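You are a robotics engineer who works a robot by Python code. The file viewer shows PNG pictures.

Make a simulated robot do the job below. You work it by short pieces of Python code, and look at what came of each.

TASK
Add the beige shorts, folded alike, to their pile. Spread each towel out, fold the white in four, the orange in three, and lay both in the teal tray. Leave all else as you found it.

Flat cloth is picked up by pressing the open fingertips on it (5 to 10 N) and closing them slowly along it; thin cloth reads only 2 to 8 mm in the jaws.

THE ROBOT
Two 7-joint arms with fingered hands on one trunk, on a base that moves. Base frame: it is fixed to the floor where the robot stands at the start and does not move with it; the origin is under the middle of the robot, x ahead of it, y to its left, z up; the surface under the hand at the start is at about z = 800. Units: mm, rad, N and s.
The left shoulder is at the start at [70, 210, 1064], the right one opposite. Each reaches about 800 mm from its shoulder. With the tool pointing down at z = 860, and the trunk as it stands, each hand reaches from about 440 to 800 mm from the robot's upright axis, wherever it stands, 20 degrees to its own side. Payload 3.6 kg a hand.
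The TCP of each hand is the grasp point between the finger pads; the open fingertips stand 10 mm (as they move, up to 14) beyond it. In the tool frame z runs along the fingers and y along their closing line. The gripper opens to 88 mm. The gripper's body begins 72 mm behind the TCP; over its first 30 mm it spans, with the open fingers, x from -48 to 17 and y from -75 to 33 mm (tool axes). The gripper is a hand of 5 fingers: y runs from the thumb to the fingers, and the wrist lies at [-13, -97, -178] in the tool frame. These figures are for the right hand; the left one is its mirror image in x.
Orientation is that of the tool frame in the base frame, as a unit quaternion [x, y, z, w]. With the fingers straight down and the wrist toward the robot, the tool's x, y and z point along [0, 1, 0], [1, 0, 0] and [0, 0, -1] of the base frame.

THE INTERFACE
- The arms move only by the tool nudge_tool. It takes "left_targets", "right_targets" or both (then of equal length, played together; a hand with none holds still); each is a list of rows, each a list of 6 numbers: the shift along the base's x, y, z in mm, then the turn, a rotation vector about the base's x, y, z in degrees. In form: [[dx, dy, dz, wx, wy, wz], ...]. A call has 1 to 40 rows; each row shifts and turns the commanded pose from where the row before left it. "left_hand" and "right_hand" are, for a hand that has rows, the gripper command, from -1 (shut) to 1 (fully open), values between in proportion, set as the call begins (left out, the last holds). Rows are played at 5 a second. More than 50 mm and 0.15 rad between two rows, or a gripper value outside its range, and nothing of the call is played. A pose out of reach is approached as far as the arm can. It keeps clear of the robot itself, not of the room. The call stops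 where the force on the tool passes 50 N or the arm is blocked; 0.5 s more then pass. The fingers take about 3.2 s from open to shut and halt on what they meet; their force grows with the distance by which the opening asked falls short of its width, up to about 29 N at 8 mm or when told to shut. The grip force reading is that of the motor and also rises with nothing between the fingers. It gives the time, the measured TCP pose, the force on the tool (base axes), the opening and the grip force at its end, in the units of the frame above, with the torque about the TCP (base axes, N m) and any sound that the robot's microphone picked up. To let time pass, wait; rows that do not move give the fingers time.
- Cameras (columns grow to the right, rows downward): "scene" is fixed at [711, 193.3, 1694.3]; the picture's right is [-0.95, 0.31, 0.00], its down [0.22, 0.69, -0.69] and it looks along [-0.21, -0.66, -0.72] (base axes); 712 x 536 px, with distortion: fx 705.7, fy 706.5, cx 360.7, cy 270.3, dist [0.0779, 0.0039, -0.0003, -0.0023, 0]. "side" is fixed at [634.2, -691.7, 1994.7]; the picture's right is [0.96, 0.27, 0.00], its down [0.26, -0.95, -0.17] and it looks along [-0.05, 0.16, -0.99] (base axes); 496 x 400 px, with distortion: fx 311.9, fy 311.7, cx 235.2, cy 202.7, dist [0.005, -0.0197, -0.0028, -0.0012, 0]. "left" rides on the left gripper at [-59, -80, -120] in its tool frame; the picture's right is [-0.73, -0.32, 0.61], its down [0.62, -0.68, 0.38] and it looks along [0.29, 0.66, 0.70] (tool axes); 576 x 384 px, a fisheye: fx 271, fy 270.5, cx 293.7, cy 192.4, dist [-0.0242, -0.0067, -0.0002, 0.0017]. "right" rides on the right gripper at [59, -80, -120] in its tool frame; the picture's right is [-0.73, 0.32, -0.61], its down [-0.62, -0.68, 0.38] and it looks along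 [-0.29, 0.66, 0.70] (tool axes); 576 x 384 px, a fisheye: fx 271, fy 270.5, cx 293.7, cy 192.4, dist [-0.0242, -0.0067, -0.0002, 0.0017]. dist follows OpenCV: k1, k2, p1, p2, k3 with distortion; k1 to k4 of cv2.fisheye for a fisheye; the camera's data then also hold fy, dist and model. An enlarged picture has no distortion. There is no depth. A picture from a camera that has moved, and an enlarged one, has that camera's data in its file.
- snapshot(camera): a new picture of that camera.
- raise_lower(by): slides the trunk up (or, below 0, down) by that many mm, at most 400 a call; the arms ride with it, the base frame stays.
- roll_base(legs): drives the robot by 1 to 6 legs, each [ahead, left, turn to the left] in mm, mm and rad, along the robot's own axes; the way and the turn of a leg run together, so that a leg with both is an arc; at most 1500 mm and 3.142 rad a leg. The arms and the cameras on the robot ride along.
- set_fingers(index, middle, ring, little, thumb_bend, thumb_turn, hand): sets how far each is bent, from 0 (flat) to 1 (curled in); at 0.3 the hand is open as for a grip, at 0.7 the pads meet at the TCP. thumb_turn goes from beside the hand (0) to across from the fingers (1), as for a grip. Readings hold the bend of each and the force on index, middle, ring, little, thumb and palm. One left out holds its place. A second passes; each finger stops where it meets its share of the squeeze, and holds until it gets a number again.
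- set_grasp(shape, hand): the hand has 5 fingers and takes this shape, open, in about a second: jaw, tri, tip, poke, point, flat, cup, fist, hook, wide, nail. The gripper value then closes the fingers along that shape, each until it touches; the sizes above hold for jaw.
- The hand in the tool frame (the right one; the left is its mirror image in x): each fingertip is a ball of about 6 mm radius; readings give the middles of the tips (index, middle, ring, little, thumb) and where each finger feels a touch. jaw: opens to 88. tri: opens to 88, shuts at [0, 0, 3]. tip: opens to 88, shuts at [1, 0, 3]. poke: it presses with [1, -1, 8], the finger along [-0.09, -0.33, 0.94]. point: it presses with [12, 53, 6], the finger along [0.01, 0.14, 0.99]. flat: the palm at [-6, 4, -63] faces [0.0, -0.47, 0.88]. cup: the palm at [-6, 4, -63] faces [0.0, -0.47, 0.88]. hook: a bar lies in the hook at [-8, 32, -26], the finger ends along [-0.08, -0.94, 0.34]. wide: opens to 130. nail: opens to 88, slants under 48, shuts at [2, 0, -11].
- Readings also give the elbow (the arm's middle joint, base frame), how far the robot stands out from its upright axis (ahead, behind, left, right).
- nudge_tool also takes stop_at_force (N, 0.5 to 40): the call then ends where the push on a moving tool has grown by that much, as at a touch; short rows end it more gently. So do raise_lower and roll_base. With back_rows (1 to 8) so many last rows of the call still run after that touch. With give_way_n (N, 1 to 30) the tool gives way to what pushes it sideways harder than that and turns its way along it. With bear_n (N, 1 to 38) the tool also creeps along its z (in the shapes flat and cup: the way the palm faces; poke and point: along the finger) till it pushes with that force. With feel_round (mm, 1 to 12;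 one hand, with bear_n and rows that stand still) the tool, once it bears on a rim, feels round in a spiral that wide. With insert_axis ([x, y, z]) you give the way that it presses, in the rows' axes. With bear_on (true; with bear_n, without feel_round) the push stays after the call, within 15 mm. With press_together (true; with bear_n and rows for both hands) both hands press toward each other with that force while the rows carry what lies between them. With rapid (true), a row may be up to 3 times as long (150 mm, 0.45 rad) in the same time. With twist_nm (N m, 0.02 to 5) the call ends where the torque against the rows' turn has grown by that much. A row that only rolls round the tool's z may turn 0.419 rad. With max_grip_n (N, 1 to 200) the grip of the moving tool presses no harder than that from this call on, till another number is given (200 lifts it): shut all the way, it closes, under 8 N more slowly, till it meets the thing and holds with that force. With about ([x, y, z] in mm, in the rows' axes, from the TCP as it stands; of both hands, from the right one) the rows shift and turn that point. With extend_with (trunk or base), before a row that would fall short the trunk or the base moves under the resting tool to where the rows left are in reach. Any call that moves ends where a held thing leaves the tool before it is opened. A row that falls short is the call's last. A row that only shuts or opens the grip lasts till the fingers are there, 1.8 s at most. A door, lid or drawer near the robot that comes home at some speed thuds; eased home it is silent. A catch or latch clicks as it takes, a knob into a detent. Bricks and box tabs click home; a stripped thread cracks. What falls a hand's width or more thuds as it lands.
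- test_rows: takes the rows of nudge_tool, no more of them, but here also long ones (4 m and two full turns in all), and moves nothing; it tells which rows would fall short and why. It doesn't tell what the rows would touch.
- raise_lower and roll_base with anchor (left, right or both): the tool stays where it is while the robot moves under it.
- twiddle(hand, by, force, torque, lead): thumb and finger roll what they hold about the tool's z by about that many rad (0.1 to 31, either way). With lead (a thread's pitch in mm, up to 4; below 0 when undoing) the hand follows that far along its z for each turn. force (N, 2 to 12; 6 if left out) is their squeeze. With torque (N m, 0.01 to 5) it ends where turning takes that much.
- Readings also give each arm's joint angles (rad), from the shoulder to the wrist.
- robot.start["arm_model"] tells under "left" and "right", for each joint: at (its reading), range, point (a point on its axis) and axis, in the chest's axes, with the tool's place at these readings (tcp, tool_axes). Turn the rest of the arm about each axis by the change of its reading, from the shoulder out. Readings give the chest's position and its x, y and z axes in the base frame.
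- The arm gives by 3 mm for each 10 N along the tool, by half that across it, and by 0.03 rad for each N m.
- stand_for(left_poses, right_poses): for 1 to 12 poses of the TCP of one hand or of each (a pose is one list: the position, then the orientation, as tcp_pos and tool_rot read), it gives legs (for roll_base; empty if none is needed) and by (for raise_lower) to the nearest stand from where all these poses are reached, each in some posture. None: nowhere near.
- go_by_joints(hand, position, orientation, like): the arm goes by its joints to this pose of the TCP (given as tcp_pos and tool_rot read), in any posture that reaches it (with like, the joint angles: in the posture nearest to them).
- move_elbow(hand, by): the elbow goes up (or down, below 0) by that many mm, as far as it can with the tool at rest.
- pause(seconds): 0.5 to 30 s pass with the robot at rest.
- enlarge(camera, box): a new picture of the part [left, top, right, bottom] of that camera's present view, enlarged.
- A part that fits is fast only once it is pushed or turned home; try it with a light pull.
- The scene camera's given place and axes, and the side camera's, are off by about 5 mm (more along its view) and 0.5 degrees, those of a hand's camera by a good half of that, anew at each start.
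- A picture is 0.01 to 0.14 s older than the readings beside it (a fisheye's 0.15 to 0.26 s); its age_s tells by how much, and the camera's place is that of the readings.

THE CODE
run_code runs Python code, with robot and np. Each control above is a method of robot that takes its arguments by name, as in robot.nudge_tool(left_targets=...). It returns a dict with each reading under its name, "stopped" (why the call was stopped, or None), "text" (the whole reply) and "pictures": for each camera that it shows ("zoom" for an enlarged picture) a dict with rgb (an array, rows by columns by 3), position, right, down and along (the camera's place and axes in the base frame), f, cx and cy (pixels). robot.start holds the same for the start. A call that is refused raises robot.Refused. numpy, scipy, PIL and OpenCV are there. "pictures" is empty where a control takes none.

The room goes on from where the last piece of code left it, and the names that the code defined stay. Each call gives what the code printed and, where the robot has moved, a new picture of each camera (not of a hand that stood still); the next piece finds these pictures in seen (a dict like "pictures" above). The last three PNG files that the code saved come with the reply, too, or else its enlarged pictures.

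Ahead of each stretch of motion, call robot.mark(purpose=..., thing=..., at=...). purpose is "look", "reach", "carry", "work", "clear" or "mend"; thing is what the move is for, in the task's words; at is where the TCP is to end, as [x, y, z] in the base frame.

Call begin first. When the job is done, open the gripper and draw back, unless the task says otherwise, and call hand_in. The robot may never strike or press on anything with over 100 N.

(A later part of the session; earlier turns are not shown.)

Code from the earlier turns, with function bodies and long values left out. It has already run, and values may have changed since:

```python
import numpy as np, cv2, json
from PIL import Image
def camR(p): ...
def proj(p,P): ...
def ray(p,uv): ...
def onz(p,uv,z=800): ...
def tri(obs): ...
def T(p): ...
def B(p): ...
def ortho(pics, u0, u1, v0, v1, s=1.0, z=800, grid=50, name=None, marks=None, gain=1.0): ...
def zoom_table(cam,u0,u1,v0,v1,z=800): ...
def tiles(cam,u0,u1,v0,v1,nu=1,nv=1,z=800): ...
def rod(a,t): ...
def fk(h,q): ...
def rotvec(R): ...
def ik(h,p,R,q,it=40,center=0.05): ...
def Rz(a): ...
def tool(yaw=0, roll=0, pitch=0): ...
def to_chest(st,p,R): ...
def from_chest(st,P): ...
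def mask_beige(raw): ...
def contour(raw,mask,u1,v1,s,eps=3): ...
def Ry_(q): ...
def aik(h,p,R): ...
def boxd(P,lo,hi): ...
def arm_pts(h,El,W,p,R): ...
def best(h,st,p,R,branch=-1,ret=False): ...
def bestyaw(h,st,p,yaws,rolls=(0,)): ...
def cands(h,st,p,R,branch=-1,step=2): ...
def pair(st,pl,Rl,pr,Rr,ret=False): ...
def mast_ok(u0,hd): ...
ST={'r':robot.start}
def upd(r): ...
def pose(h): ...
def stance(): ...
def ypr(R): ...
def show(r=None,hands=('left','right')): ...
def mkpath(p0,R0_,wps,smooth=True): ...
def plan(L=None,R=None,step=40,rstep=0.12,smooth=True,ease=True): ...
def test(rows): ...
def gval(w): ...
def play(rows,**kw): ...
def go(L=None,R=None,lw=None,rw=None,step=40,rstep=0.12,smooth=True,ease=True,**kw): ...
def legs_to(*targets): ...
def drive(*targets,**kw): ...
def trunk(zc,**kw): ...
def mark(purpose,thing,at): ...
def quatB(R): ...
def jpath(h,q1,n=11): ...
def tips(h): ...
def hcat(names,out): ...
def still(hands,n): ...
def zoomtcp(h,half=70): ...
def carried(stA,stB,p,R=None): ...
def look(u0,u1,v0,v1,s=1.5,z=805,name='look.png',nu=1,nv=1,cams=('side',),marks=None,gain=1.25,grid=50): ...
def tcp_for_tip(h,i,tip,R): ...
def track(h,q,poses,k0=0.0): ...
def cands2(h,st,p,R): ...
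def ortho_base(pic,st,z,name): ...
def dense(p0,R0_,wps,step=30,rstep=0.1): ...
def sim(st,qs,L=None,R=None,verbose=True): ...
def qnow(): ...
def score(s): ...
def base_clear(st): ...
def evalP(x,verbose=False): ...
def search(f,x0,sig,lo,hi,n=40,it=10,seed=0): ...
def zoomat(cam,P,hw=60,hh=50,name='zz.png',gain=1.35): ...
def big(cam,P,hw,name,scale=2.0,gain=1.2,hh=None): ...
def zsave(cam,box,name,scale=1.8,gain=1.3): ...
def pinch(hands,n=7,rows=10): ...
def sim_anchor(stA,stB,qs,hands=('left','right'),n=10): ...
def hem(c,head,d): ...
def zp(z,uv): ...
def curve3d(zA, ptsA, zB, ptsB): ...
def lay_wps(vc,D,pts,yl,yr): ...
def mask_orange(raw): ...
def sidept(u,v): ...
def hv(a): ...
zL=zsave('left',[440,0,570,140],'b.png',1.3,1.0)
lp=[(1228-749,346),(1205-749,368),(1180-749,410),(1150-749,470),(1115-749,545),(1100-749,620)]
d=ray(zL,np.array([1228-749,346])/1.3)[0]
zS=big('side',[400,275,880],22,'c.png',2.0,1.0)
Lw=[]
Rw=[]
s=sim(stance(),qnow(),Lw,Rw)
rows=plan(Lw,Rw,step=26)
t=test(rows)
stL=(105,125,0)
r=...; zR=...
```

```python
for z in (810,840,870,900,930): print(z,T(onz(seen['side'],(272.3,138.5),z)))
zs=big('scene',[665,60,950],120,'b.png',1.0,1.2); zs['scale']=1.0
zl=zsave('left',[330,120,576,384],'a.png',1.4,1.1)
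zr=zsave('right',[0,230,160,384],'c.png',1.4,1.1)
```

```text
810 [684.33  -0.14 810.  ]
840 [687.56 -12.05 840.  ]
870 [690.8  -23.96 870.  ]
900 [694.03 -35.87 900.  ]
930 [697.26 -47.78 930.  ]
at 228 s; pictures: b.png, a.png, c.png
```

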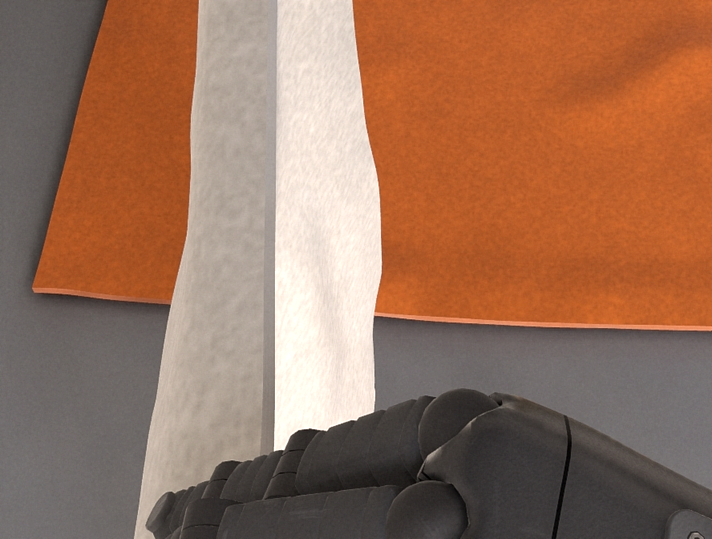

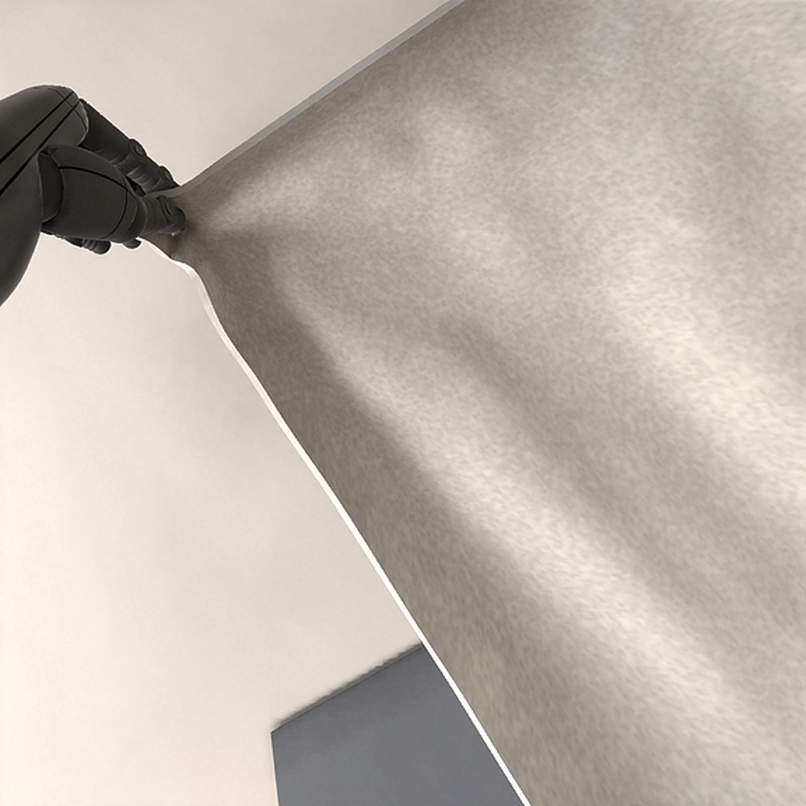

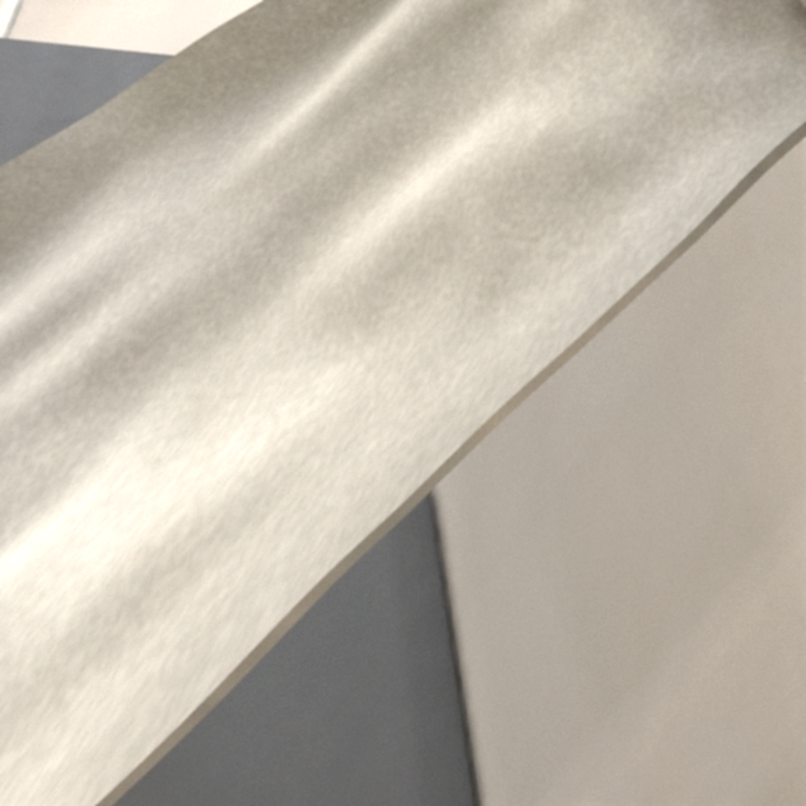

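```python
vc=150; D=242
Lw2,Rw2=lay_wps(vc,D,[(790,1345),(850,1328),(790,1275),(600,1088),(430,915),(372,848)],[(-10,0,58),(-8,0,58),(-8,0,56),(-10,0,48),(-14,0,42),(-15,0,40)],[(44,-10,54),(44,-12,54),(44,-12,52),(46,-12,46),(50,-10,42),(52,-8,40)])
s=sim(stance(),qnow(),Lw2,Rw2); rows=plan(Lw2,Rw2,step=27); t=test(rows)
if 'fall short' not in t:
    r=play(rows); show()
    look(280,930,-40,340,1.5,cams=('side',),nu=2,gain=1.0);
```

```text
   left {'err': 0.0, 'mg': 0.27, 'j': 4, 'q4min': 1.47, 'chest': 116, 'vmin': 301, 'vmax': 523, 'zmin': 922, 'el': [58.0, 496.0, 1123.0], 'q': [-0.52, 0.62, -0.74, 1.7, -2.01, -0.71, 2.34]}
   right {'err': 0.0, 'mg': 0.48, 'j': 4, 'q4min': 1.09, 'chest': 159, 'vmin': -345, 'vmax': -112, 'zmin': 923, 'el': [117.0, -278.0, 1126.0], 'q': [-0.31, 0.74, -0.84, 1.65, 0.27, 0.45, -0.15]}
   gap 192
37 rows: every row is in reach
stopped: None | t 236.6 | stance [ 101.24  122.69    0.15 1360.8 ]
  left p [371.  273.1 847.4] ypr [-15.  -0.  40.] F [-0.1  0.7 -0.5] w 0.0 gf 29.3 ff [0.0, 0.0, 0.0, 0.1, 0.1, 0.1] 
      q [-0.489, 0.653, -0.799, 1.689, -1.97, -0.757, 2.337] el [  69.  505. 1125.]
  right p [371.4  31.2 847.6] ypr [52. -8. 40.] F [-2.5  2.8  1. ] w 0.0 gf 29.0 ff [0.0, 0.0, 0.0, 0.1, 0.0, 0.0] 
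      q [-0.328, 0.728, -0.813, 1.653, 0.225, 0.447, -0.124] el [ 113. -274. 1124.]
at 237 s; pictures: scene, right, left, side, look.png
```

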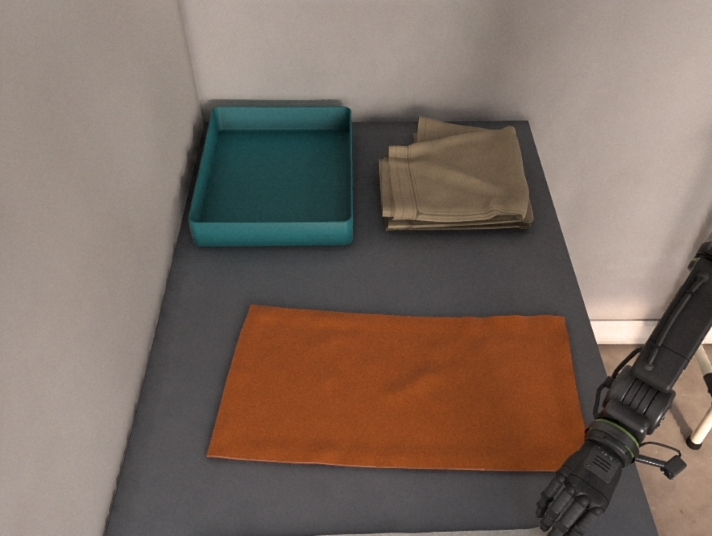

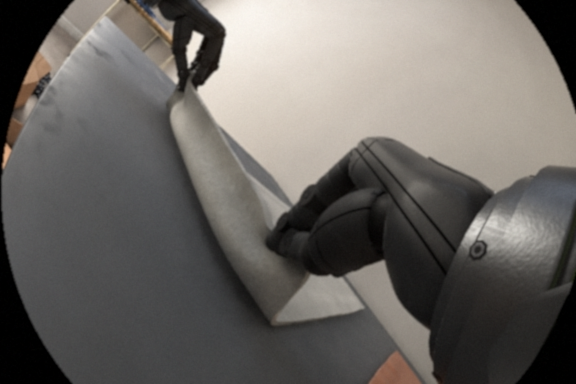

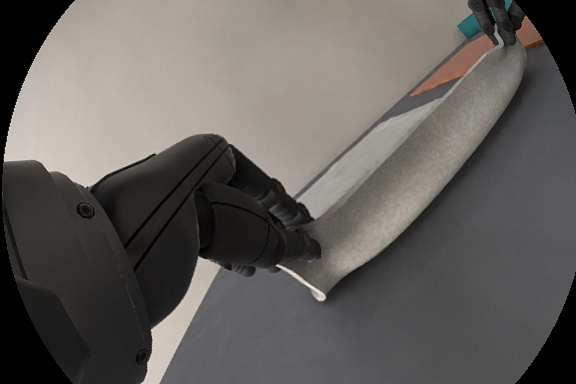

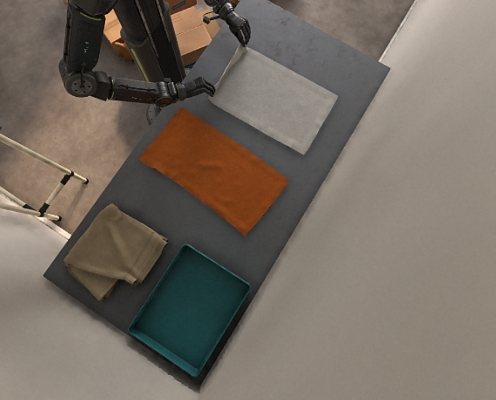

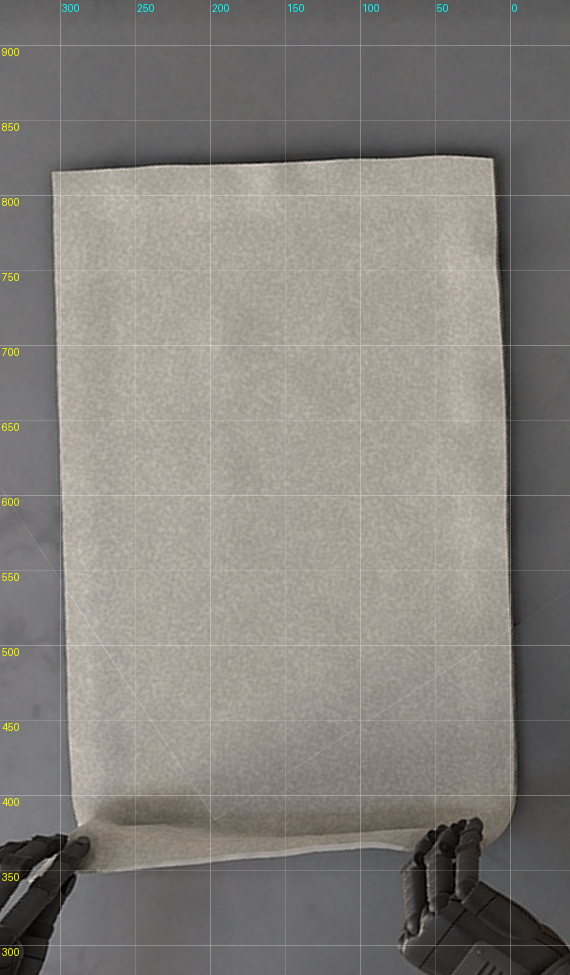

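```python
Lw=[([342,272,832],tool(-15,0,38)),([324,271,820],tool(-15,0,34))]; Rw=[([346,30,832],tool(48,-8,38)),([330,29,820],tool(42,-8,32))]
Lw2=[([322,272,826],tool(-15,0,24))]; Rw2=[([328,28,826],tool(40,-6,22))]
t=test(plan(Lw+Lw2,Rw+Rw2,step=12))
if 'fall short' not in t:
    r=go(Lw,Rw,step=10); show()
    mark('clear','white towel',[320,150,830])
    r=go(Lw2,Rw2,step=1,rstep=0.02,ease=False,lw=66,rw=66); show()
    look(240,560,-40,340,1.8,cams=('side',),gain=1.0,marks=tips('left')+tips('right'));
```

```text
7 rows: every row is in reach
stopped: None | t 238.7 | stance [ 101.24  122.69    0.15 1360.8 ]
  left p [324.4 270.8 820.8] ypr [-15.   0.  34.] F [ 0.5 -1.1  1. ] w 0.0 gf 29.1 ff [0.0, 0.1, 0.0, 0.0, 0.0, 0.0] 
      q [-0.555, 0.637, -0.819, 1.663, -1.93, -0.749, 2.285] el [  53.  500. 1130.]
  right p [329.6  28.5 820.3] ypr [42. -8. 32.] F [-1.7  4.   0.5] w 0.0 gf 29.3 ff [0.0, 0.0, 0.1, 0.0, 0.0, 0.0] 
      q [-0.59, 0.548, -0.595, 1.691, 0.272, 0.3, -0.33] el [  42. -232. 1123.]
stopped: None | t 241.3 | stance [ 101.15  122.66    0.15 1360.7 ]
  left p [321.2 271.7 826.3] ypr [-15.   0.  24.] F [0.1 0.1 2.5] w 66.8 gf 0.1 ff [0.1, 0.1, 0.1, 0.0, 3.0, 0.0] 
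      q [-0.665, 0.609, -0.658, 1.827, -1.621, -0.534, 1.929] el [  29.  496. 1141.]
  right p [327.3  28.1 826.3] ypr [40. -6. 22.] F [-0.5  1.5  0.4] w 67.8 gf 0.1 ff [0.1, 0.0, 0.1, 0.1, 0.1, 0.0] 
      q [-0.682, 0.464, -0.468, 1.85, 0.279, -0.016, -0.368] el [  16. -212. 1127.]
at 241 s; pictures: scene, right, left, side, look.png
```

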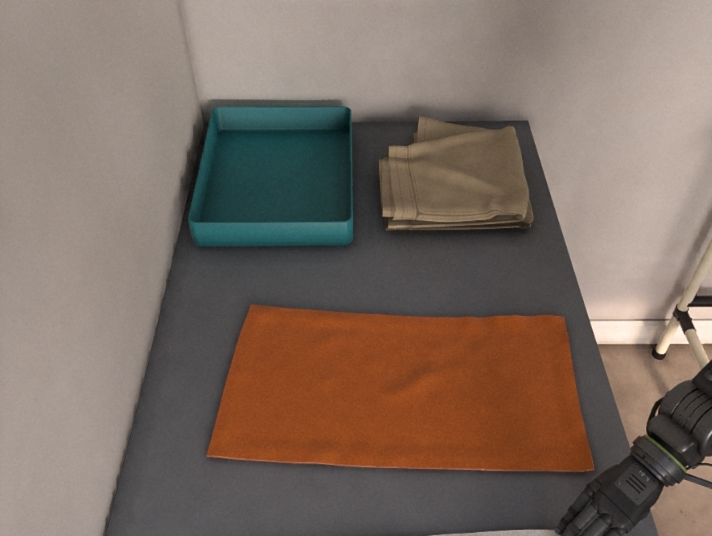

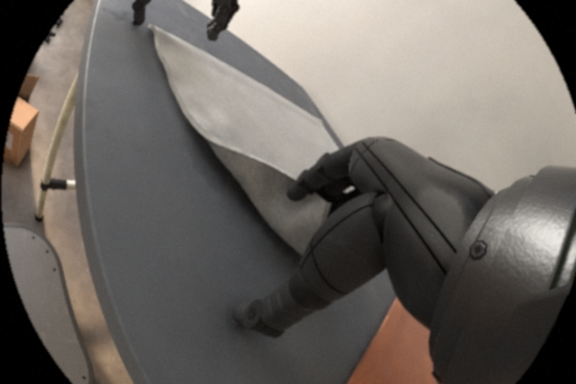

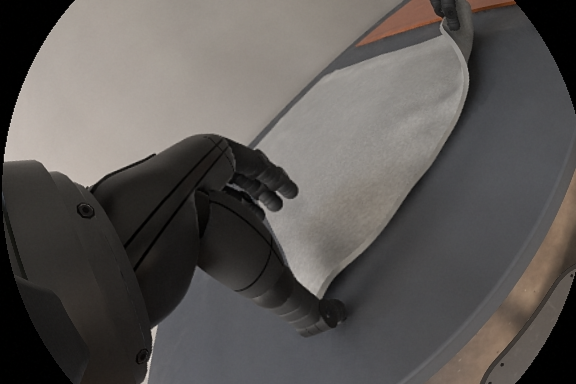

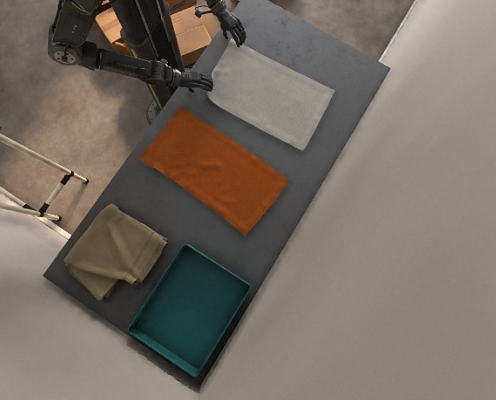

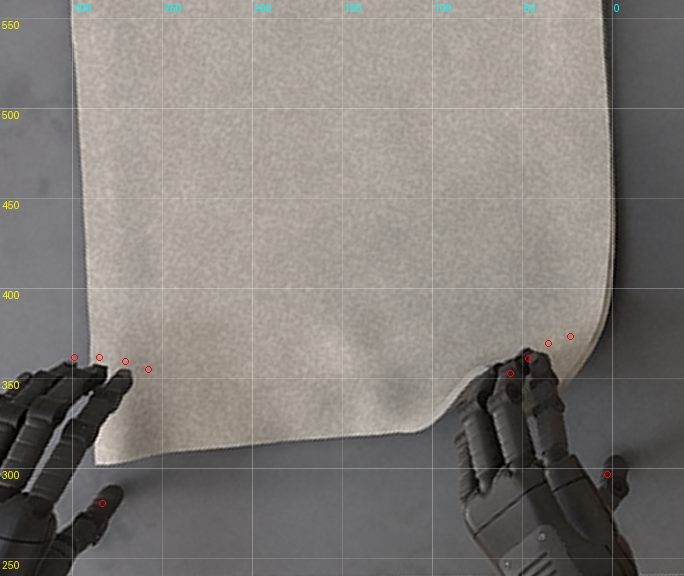

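```python
zR=zsave('right',[220,120,370,280],'a.png',1.3,1.0); zL=zsave('left',[410,0,490,90],'b.png',1.3,1.0); hcat(['a.png','b.png'],'ab.png')
print(np.array(tips('right')),ST['r']['right_fingertips'])
```

```text
[[352.32  56.5  836.65]
 [361.05  46.5  837.54]
 [369.41  35.05 842.9 ]
 [373.29  22.91 855.56]
 [296.4    2.41 808.64]] [[4.7, 38.8, 3.9], [-8.6, 38.9, 4.4], [-23.2, 39.5, 0.4], [-36.2, 39.3, -12.0], [1.9, -43.8, 1.3]]
at 241 s; pictures: ab.png
```

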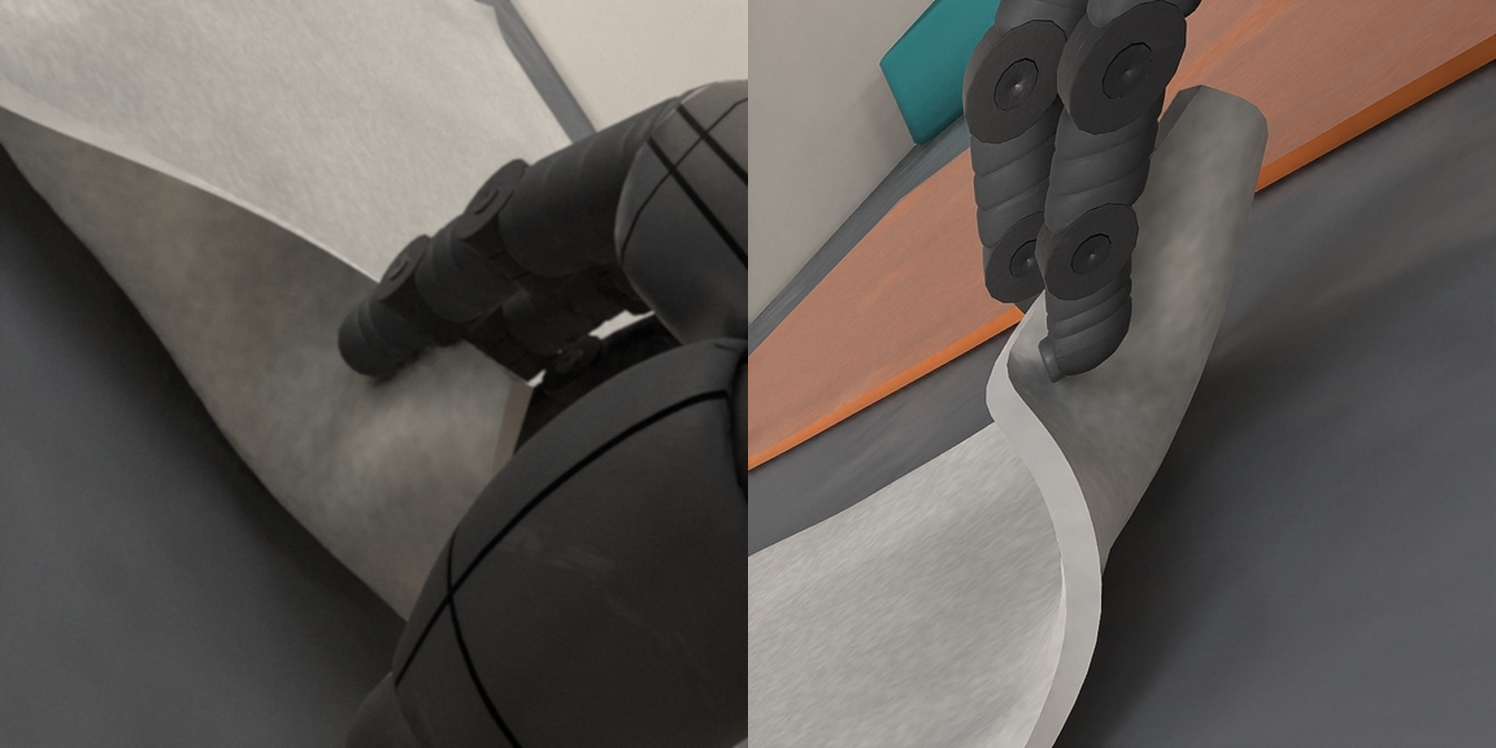

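```python
print(ST['r']['right_bend'])
RR=tool(40,0,2); p=tcp_for_tip('right',1,[334,16,820],RR); print(p)
rows=plan(L=[([312,274,850],tool(-14,0,18))],R=[(p,RR)],step=9); t=test(rows)
if 'fall short' not in t:
    mark('mend','white towel',p)
    r=play(rows)
    r=upd(robot.set_fingers(hand='right',index=0.58,middle=0.22,ring=0.22,little=0.22)); show(hands=('right',)); print(np.array(tips('right')))
    zR=zsave('right',[200,120,370,330],'a.png',1.3,1.0); big('side',[330,20,810],25,'b.png',1.4,1.0); hcat(['a.png','b.png'],'ab.png')
```

```text
[0.4, 0.4, 0.4, 0.41, 0.38, 0.98]
[298.57  -2.5  823.04]
6 rows: every row is in reach
stopped: None | t 244.1 | stance [ 101.24  122.69    0.15 1360.4 ]
  right p [298.6  -2.7 823.2] ypr [40. -0.  2.] F [-0.8  0.4 -0.2] w 45.2 gf 0.0 ff [0.0, 0.0, 0.0, 0.1, 0.0, 0.0] 
      q [-0.747, 0.419, -0.333, 2.021, 0.311, -0.524, -0.367] el [  -0. -202. 1133.]
[[311.43  14.04 820.16]
 [351.99  28.87 823.39]
 [360.68  17.38 829.69]
 [361.65   0.61 843.85]
 [268.01 -28.51 819.41]]
at 244 s; pictures: scene, right, left, side, ab.png
```

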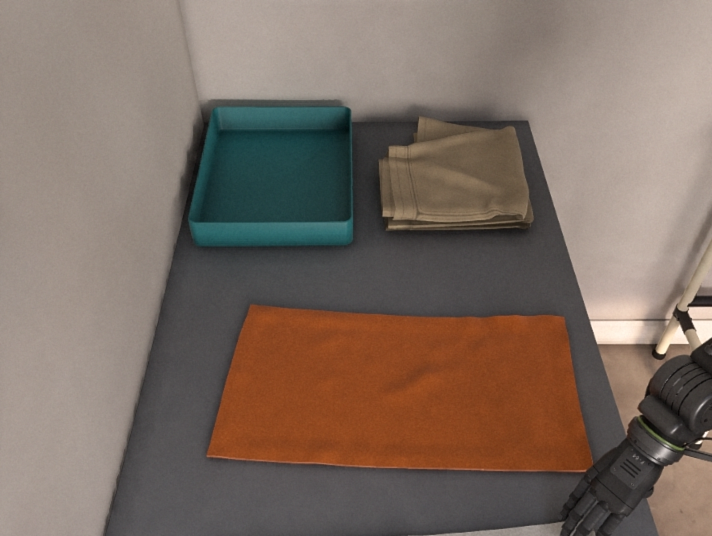

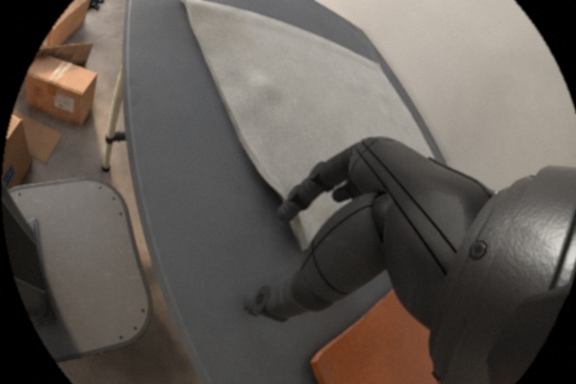

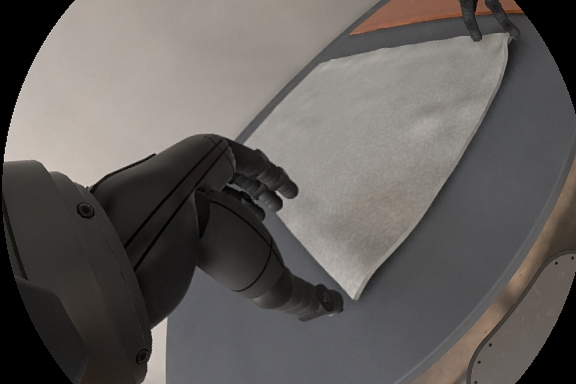

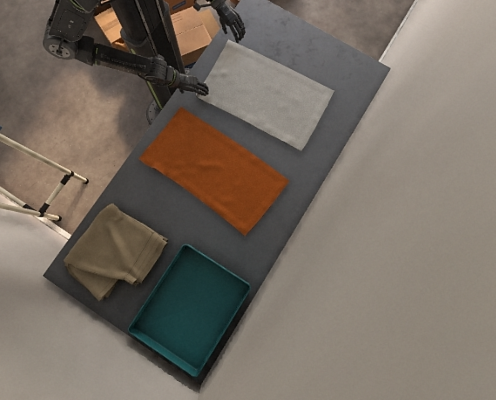

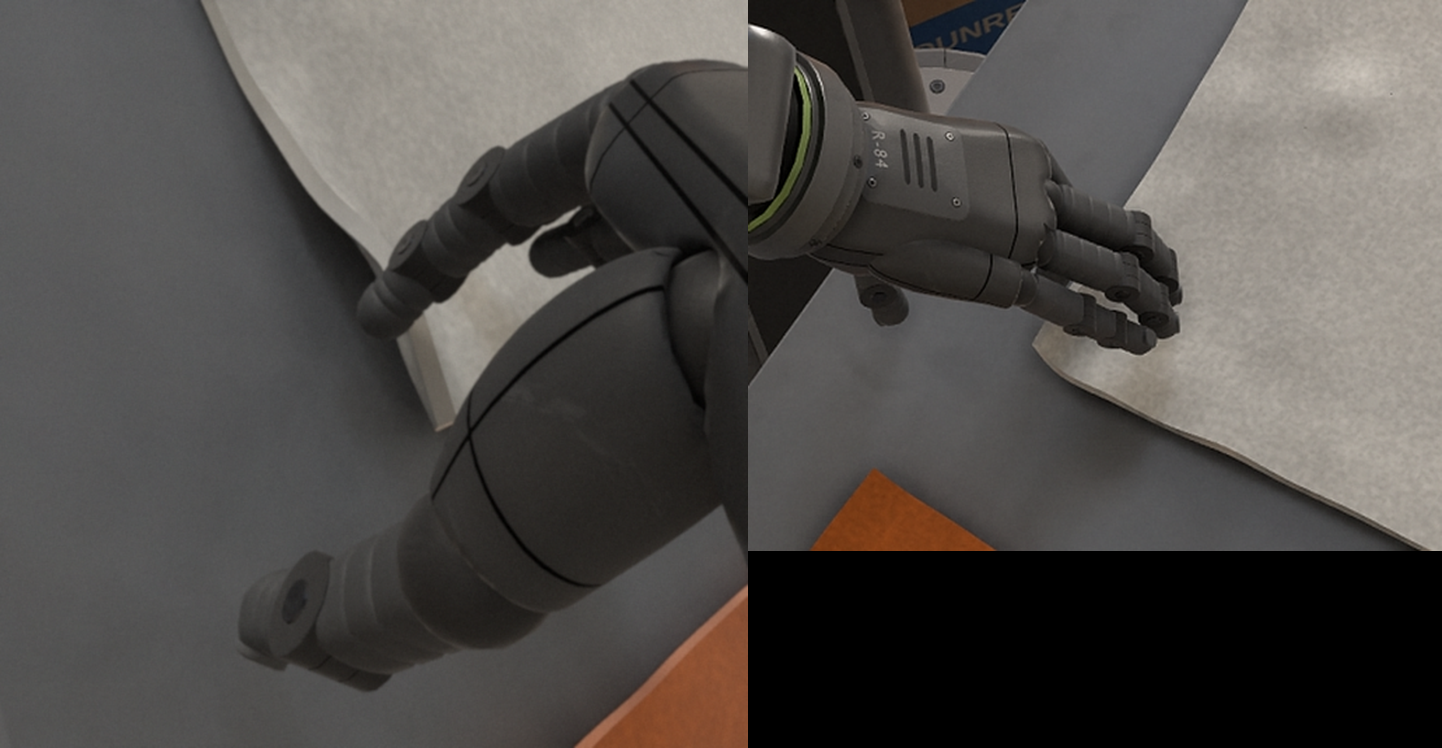

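```python
def mask_white(raw):
    r=raw.astype(int); return (r.min(-1)>115)&(r[...,0]-r[...,2]<45)
raw=look(260,860,-40,340,1.6,cams=('side',),nu=2,gain=1.0)
print(contour(raw[0],mask_white(raw[0]),860,340,1.6,3))
print(T(onz(seen['left'],[(357,299),(322,61)],804)),T(onz(seen['right'],[(183,1),(303,250),(378,64)],804)))
```

```text
(array([[806.88,  21.25],
       [805.62, 119.38],
       [789.38, 316.88],
       [401.25, 288.75],
       [294.38, 276.25],
       [317.5 ,  53.12],
       [327.5 ,  56.25],
       [343.75,  49.38],
       [363.12,  23.75],
       [355.62,   6.25],
       [340.62,   1.88],
       [336.25, -13.12],
       [363.12, -11.25],
       [365.  ,   0.  ],
       [366.25,  -4.38],
       [372.5 ,  -0.62],
       [371.25, -10.62],
       [560.62,   7.5 ]]), 142487.890625)
[[289.85 277.91 804.  ]
 [817.82   9.77 804.  ]] [[289.96 269.18 804.  ]
 [326.51  -9.93 804.  ]
 [793.73 328.75 804.  ]]
at 244 s; pictures: look.png
```

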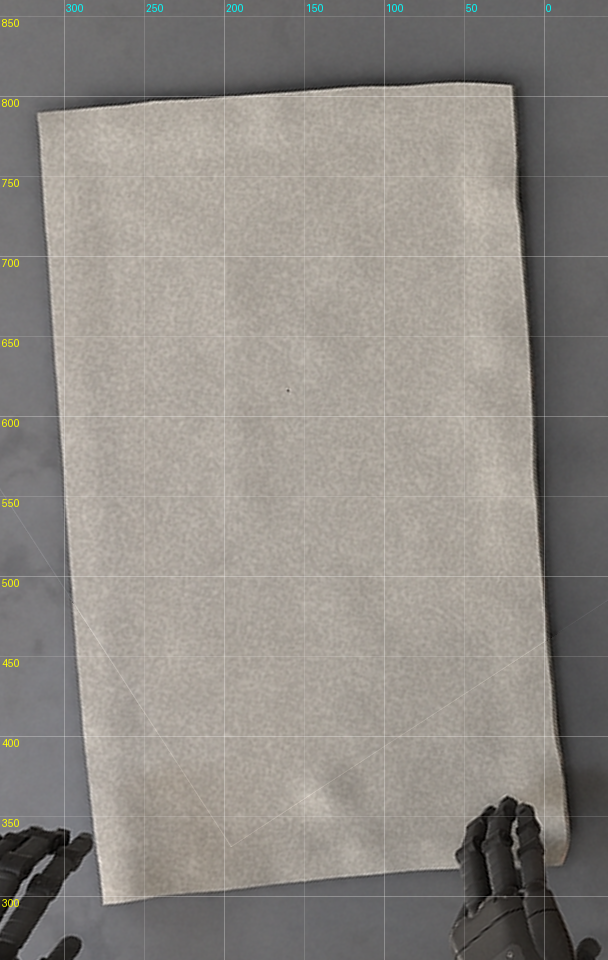

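```python
import inspect
show()
raws=look(200,980,-950,560,0.8,z=803)
```

```text
stopped: None | t 244.1 | stance [ 101.24  122.69    0.15 1360.4 ]
  left p [312.3 274.6 849. ] ypr [-14.  -0.  18.] F [-0.6  0.9 -1.2] w 65.0 gf 0.0 ff [0.1, 0.0, 0.0, 0.0, 0.0, 0.0] 
      q [-0.742, 0.641, -0.604, 1.995, -1.258, -0.527, 1.574] el [  17.  505. 1156.]
  right p [298.6  -2.7 823.2] ypr [40. -0.  2.] F [-0.8  0.4 -0.2] w 45.2 gf 0.0 ff [0.0, 0.0, 0.0, 0.1, 0.0, 0.0] 
      q [-0.747, 0.419, -0.333, 2.021, 0.311, -0.524, -0.367] el [  -0. -202. 1133.]
at 244 s; pictures: look.png
```

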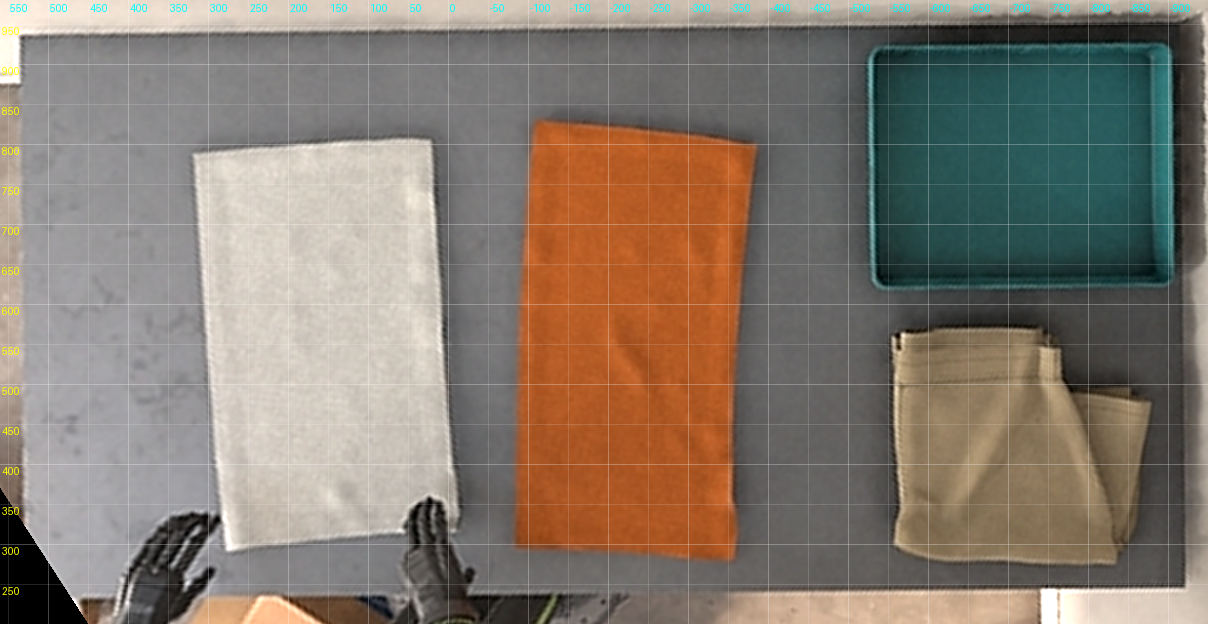

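```python
for f in [tool,pose,stance,tips,tcp_for_tip,hv,hem,lay_wps]:
    pass
a=robot.snapshot(camera='scene')['pictures']['scene']; b=robot.snapshot(camera='side')['pictures']['side']
Image.fromarray(a['rgb']).resize((1424,1072),Image.LANCZOS).save('a.png'); Image.fromarray(b['rgb']).resize((1240,1000),Image.LANCZOS).save('b.png')
```

```text
at 244 s; pictures: a.png, b.png
```

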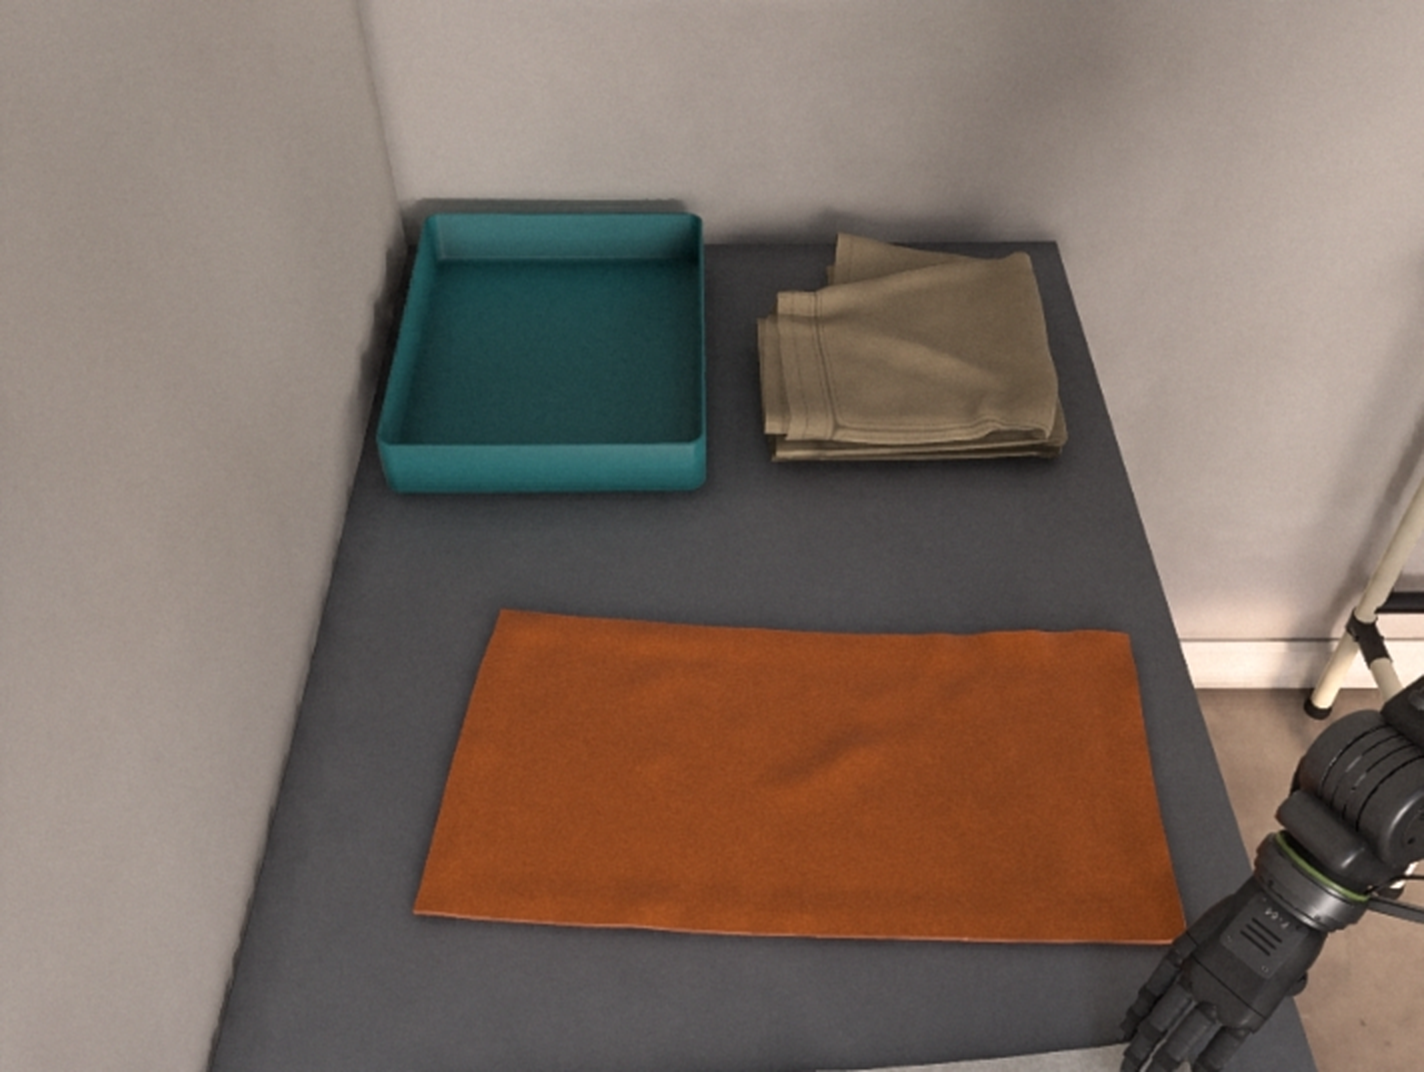

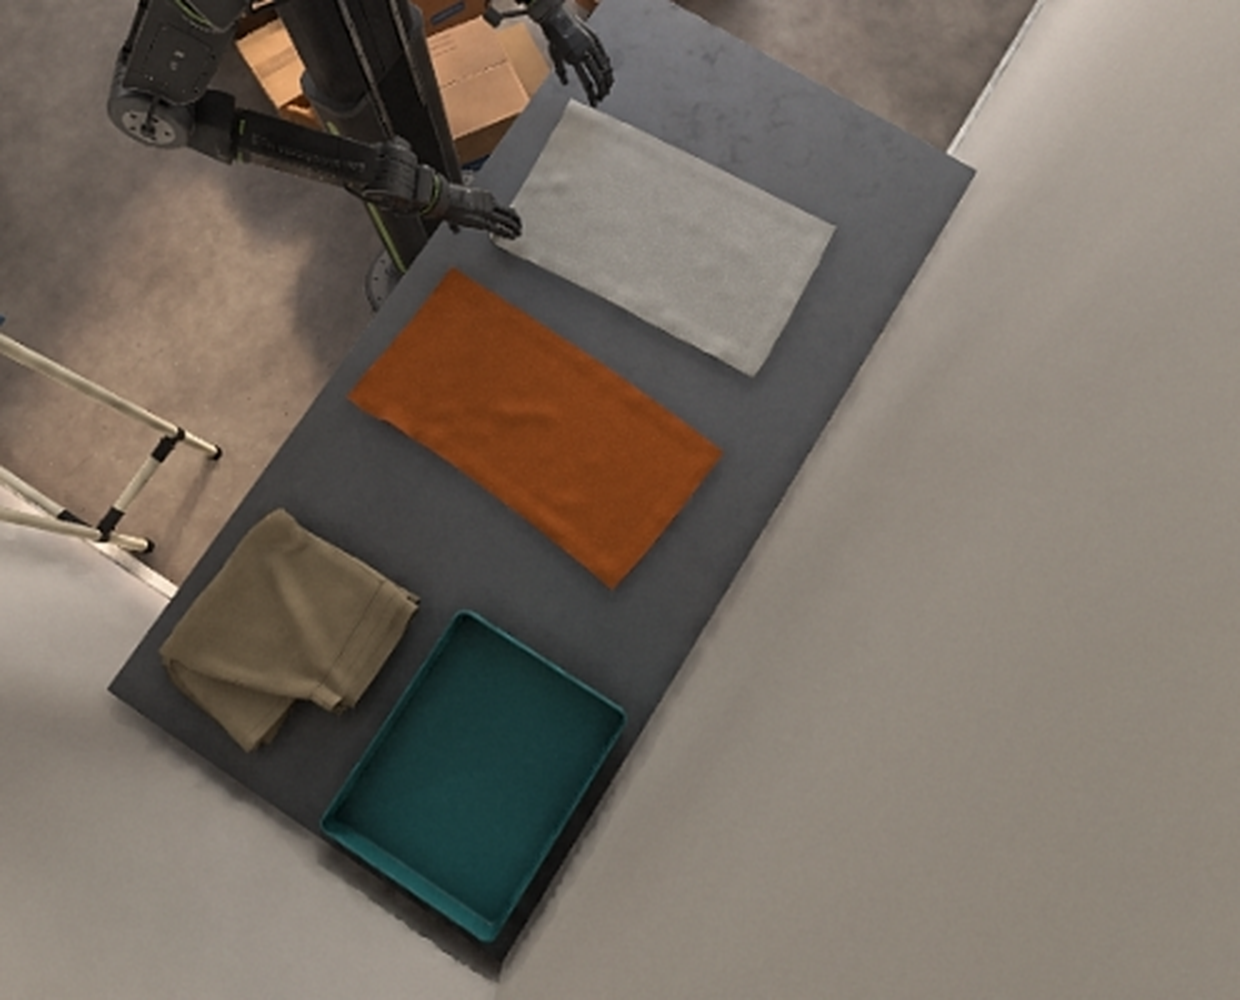

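```python
raws=look(240,860,-80,400,1.8,z=803,nu=2,nv=2,marks=tips('left')+tips('right'))
c,a=contour(raws[0],mask_white(raws[0]),860,400,1.8,2); print(np.round(c),a)
```

```text
[[807.  22.]
 [809.  57.]
 [806. 117.]
 [790. 318.]
 [423. 292.]
 [294. 277.]
 [312. 132.]
 [317.  54.]
 [326.  57.]
 [343.  50.]
 [357.  35.]
 [356.  30.]
 [363.  24.]
 [356.   7.]
 [338.   1.]
 [336.  -9.]
 [338.  -8.]
 [338. -13.]
 [362. -11.]
 [360.  -7.]
 [363.  -1.]
 [367.   1.]
 [367.  -2.]
 [371.   2.]
 [374. -10.]
 [405.  -4.]
 [563.   8.]
 [615.   9.]
 [733.  19.]] 142990.89506172837
at 244 s; pictures: look.png
```

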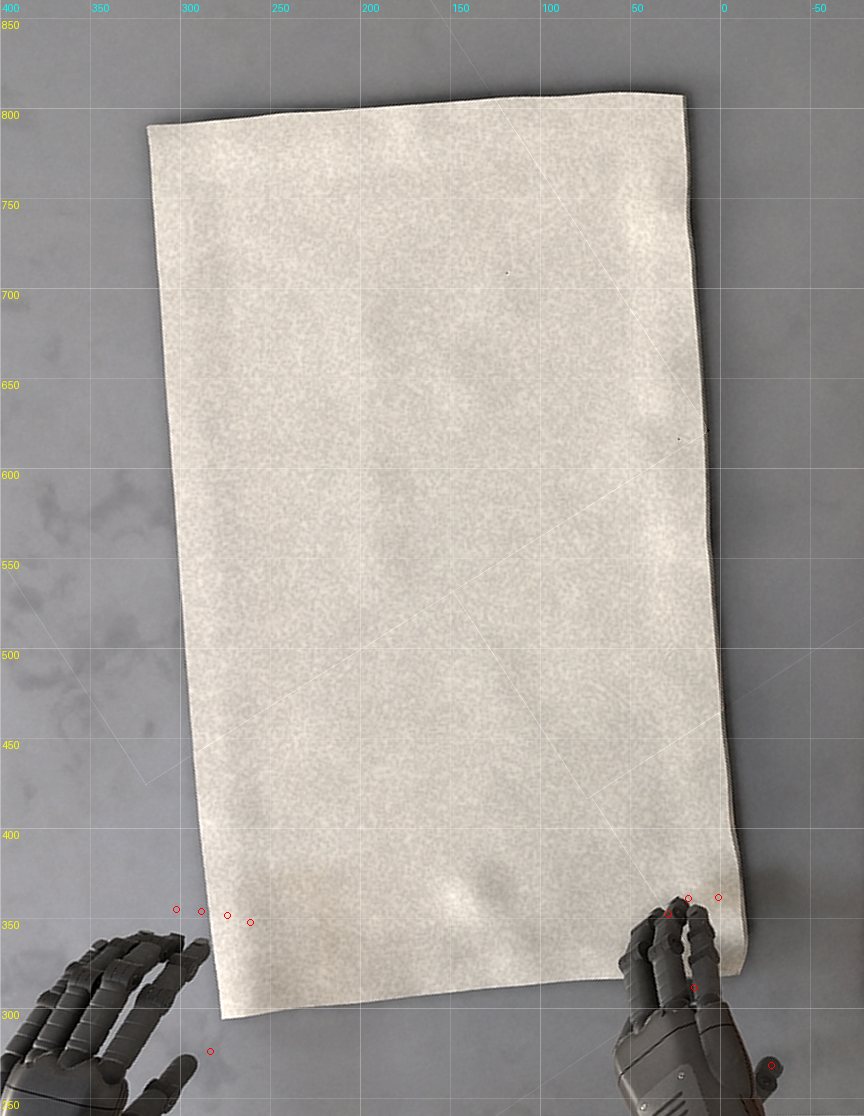

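```python
def pr(c,hd,D,z,pitch=0,out=0):
    """poses of both hands as a pair: centre c (u,v), heading hd, gap D; out: yaw of each hand inward"""
    c=np.array([c[0],c[1],z],float); e=hv(hd+90)*D/2
    return (c+e,tool(hd-out,0,pitch)),(c-e,tool(hd+out,0,pitch))
def seq(items):
    ps=[pr(*i) for i in items]; return [p[0] for p in ps],[p[1] for p in ps]
def fold_items(c0,h0,D,L,cf,hf,g=19,drag=20,pe=40,ph=45,out=0,zb=800):
    c0=np.array(c0[:2],float); cf=np.array(cf[:2],float); d=hv(hf)[:2]; Lh=L-g; top=zb+Lh+22
    c1=cf+d*(L+drag+15)
    up=[(c0,h0,D,zb+70,4,out),(c0+(c1-c0)*0.12,h0+(hf-h0)*0.08,D,zb+Lh*0.8,ph*0.6,out),(c0+(c1-c0)*0.5,h0+(hf-h0)*0.5,D,top+8,ph,out),(c1,hf,D,top,ph,out)]
    dn=[(cf+d*(L+drag-45),hf,D,zb+Lh-25,ph,out),(cf+d*(g+Lh*0.42),hf,D,zb+Lh*0.42+8,ph,out),(cf+d*(g+22),hf,D,zb+36,pe,out),(cf+d*g,hf,D,zb+21,pe,out)]
    return up,dn
st=stance(); q0=qnow()
c0=(552.5,152); h0=4.2; D1=233
for hf,C in [(40,(520,150)),(45,(520,130)),(-40,(520,150)),(-45,(520,140))]:
    print('hf',hf,C)
    cf=np.array(C)-124*hv(hf)[:2]
    up,dn=fold_items(c0,h0,D1,247,cf,hf)
    L_,R_=seq([(c0,h0,D1,860,0),(c0,h0,D1,812,0)]+up+dn)
    s=sim(st,q0,L_,R_)
    q1={h:s[h]['q'] for h in ('left','right')}
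    h2=hf-90*np.sign(hf)
    up,dn=fold_items(C,h2,192,148,(440,123),0)
    L_,R_=seq([(cf-20*hv(hf)[:2],hf,D1+20,890,30),(C,h2,200,880,0),(C,h2,192,812,0)]+up+dn)
    s=sim(st,q1,L_,R_)
```

```text
hf 40 (520, 150)
   left {'err': 0.0, 'mg': 0.0, 'j': 6, 'q4min': 1.09, 'chest': 92, 'vmin': 60, 'vmax': 501, 'zmin': 895, 'el': [75.0, 236.0, 1084.0], 'q': [-0.41, -0.27, -0.6, 1.09, -1.96, -1.41, 2.17]}
   right {'err': 0.0, 'mg': 0.19, 'j': 2, 'q4min': 1.29, 'chest': 107, 'vmin': -251, 'vmax': 28, 'zmin': 895, 'el': [207.0, -251.0, 1104.0], 'q': [0.08, 0.64, -0.97, 1.29, 0.49, 0.49, 0.06]}
   gap 62
   left {'err': 0.0, 'mg': 0.02, 'j': 6, 'q4min': 1.16, 'chest': 65, 'vmin': 53, 'vmax': 484, 'zmin': 895, 'el': [53.0, 303.0, 1077.0], 'q': [-0.48, -0.08, -0.24, 1.44, 0.51, 0.44, -0.61]}
   right {'err': 0.0, 'mg': 0.0, 'j': 2, 'q4min': 1.36, 'chest': 81, 'vmin': -309, 'vmax': 191, 'zmin': 895, 'el': [112.0, -161.0, 1068.0], 'q': [-0.27, 0.31, -0.8, 1.45, -1.73, -0.83, 2.09]}
   gap -8
hf 45 (520, 130)
   left {'err': 10.1, 'mg': 0.0, 'j': 2, 'q4min': 1.01, 'chest': 90, 'vmin': 30, 'vmax': 501, 'zmin': 904, 'el': [82.0, 202.0, 1097.0], 'q': [-0.41, -0.4, -0.5, 1.01, -2.06, -1.41, 2.21]}
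   right {'err': 0.0, 'mg': 0.19, 'j': 2, 'q4min': 1.19, 'chest': 108, 'vmin': -267, 'vmax': 16, 'zmin': 895, 'el': [254.0, -267.0, 1126.0], 'q': [0.31, 0.72, -1.29, 1.19, 0.63, 0.62, 0.1]}
   gap 61
   left {'err': 0.0, 'mg': 0.0, 'j': 2, 'q4min': 1.07, 'chest': 60, 'vmin': 4, 'vmax': 450, 'zmin': 895, 'el': [52.0, 297.0, 1078.0], 'q': [-0.49, -0.1, -0.21, 1.44, 0.43, 0.42, -0.55]}
   right {'err': 0.0, 'mg': 0.0, 'j': 2, 'q4min': 1.27, 'chest': 86, 'vmin': -334, 'vmax': 158, 'zmin': 895, 'el': [104.0, -153.0, 1068.0], 'q': [-0.3, 0.28, -0.74, 1.45, -1.79, -0.79, 2.1]}
   gap -8
hf -40 (520, 150)
   left {'err': 0.0, 'mg': 0.33, 'j': 6, 'q4min': 1.24, 'chest': 118, 'vmin': 267, 'vmax': 501, 'zmin': 895, 'el': [167.0, 486.0, 1092.0], 'q': [-0.1, 0.57, -0.53, 1.24, -0.26, 0.56, 0.63]}
   right {'err': 7.4, 'mg': 0.0, 'j': 2, 'q4min': 0.96, 'chest': 81, 'vmin': -178, 'vmax': 228, 'zmin': 902, 'el': [87.0, 48.0, 1096.0], 'q': [-0.39, -0.4, -0.55, 0.96, -2.07, -1.41, 2.21]}
   gap 61
   left {'err': 0.0, 'mg': 0.0, 'j': 2, 'q4min': 1.31, 'chest': 95, 'vmin': 102, 'vmax': 569, 'zmin': 895, 'el': [102.0, 399.0, 1066.0], 'q': [-0.3, 0.28, -0.74, 1.44, -1.8, -0.78, 2.09]}
   right {'err': 0.0, 'mg': 0.0, 'j': 2, 'q4min': 1.03, 'chest': 57, 'vmin': -177, 'vmax': 247, 'zmin': 895, 'el': [54.0, -60.0, 1077.0], 'q': [-0.48, -0.06, -0.25, 1.45, 0.55, 0.44, -0.63]}
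   gap -8
hf -45 (520, 140)
   left {'err': 0.0, 'mg': 0.33, 'j': 6, 'q4min': 1.16, 'chest': 118, 'vmin': 257, 'vmax': 501, 'zmin': 895, 'el': [201.0, 494.0, 1099.0], 'q': [0.04, 0.61, -0.71, 1.16, -0.18, 0.6, 0.61]}
   right {'err': 18.1, 'mg': 0.0, 'j': 2, 'q4min': 1.01, 'chest': 80, 'vmin': -178, 'vmax': 228, 'zmin': 910, 'el': [83.0, 47.0, 1097.0], 'q': [-0.41, -0.4, -0.54, 1.01, -2.02, -1.41, 2.19]}
   gap 60
   left {'err': 0.0, 'mg': 0.04, 'j': 2, 'q4min': 1.24, 'chest': 101, 'vmin': 109, 'vmax': 575, 'zmin': 895, 'el': [103.0, 400.0, 1066.0], 'q': [-0.29, 0.28, -0.75, 1.44, -1.79, -0.79, 2.09]}
   right {'err': 6.8, 'mg': 0.0, 'j': 2, 'q4min': 1.07, 'chest': 62, 'vmin': -187, 'vmax': 254, 'zmin': 895, 'el': [52.0, -48.0, 1079.0], 'q': [-0.49, -0.11, -0.19, 1.45, 0.4, 0.42, -0.53]}
   gap -8
at 244 s; pictures: none, as the robot has not moved
```

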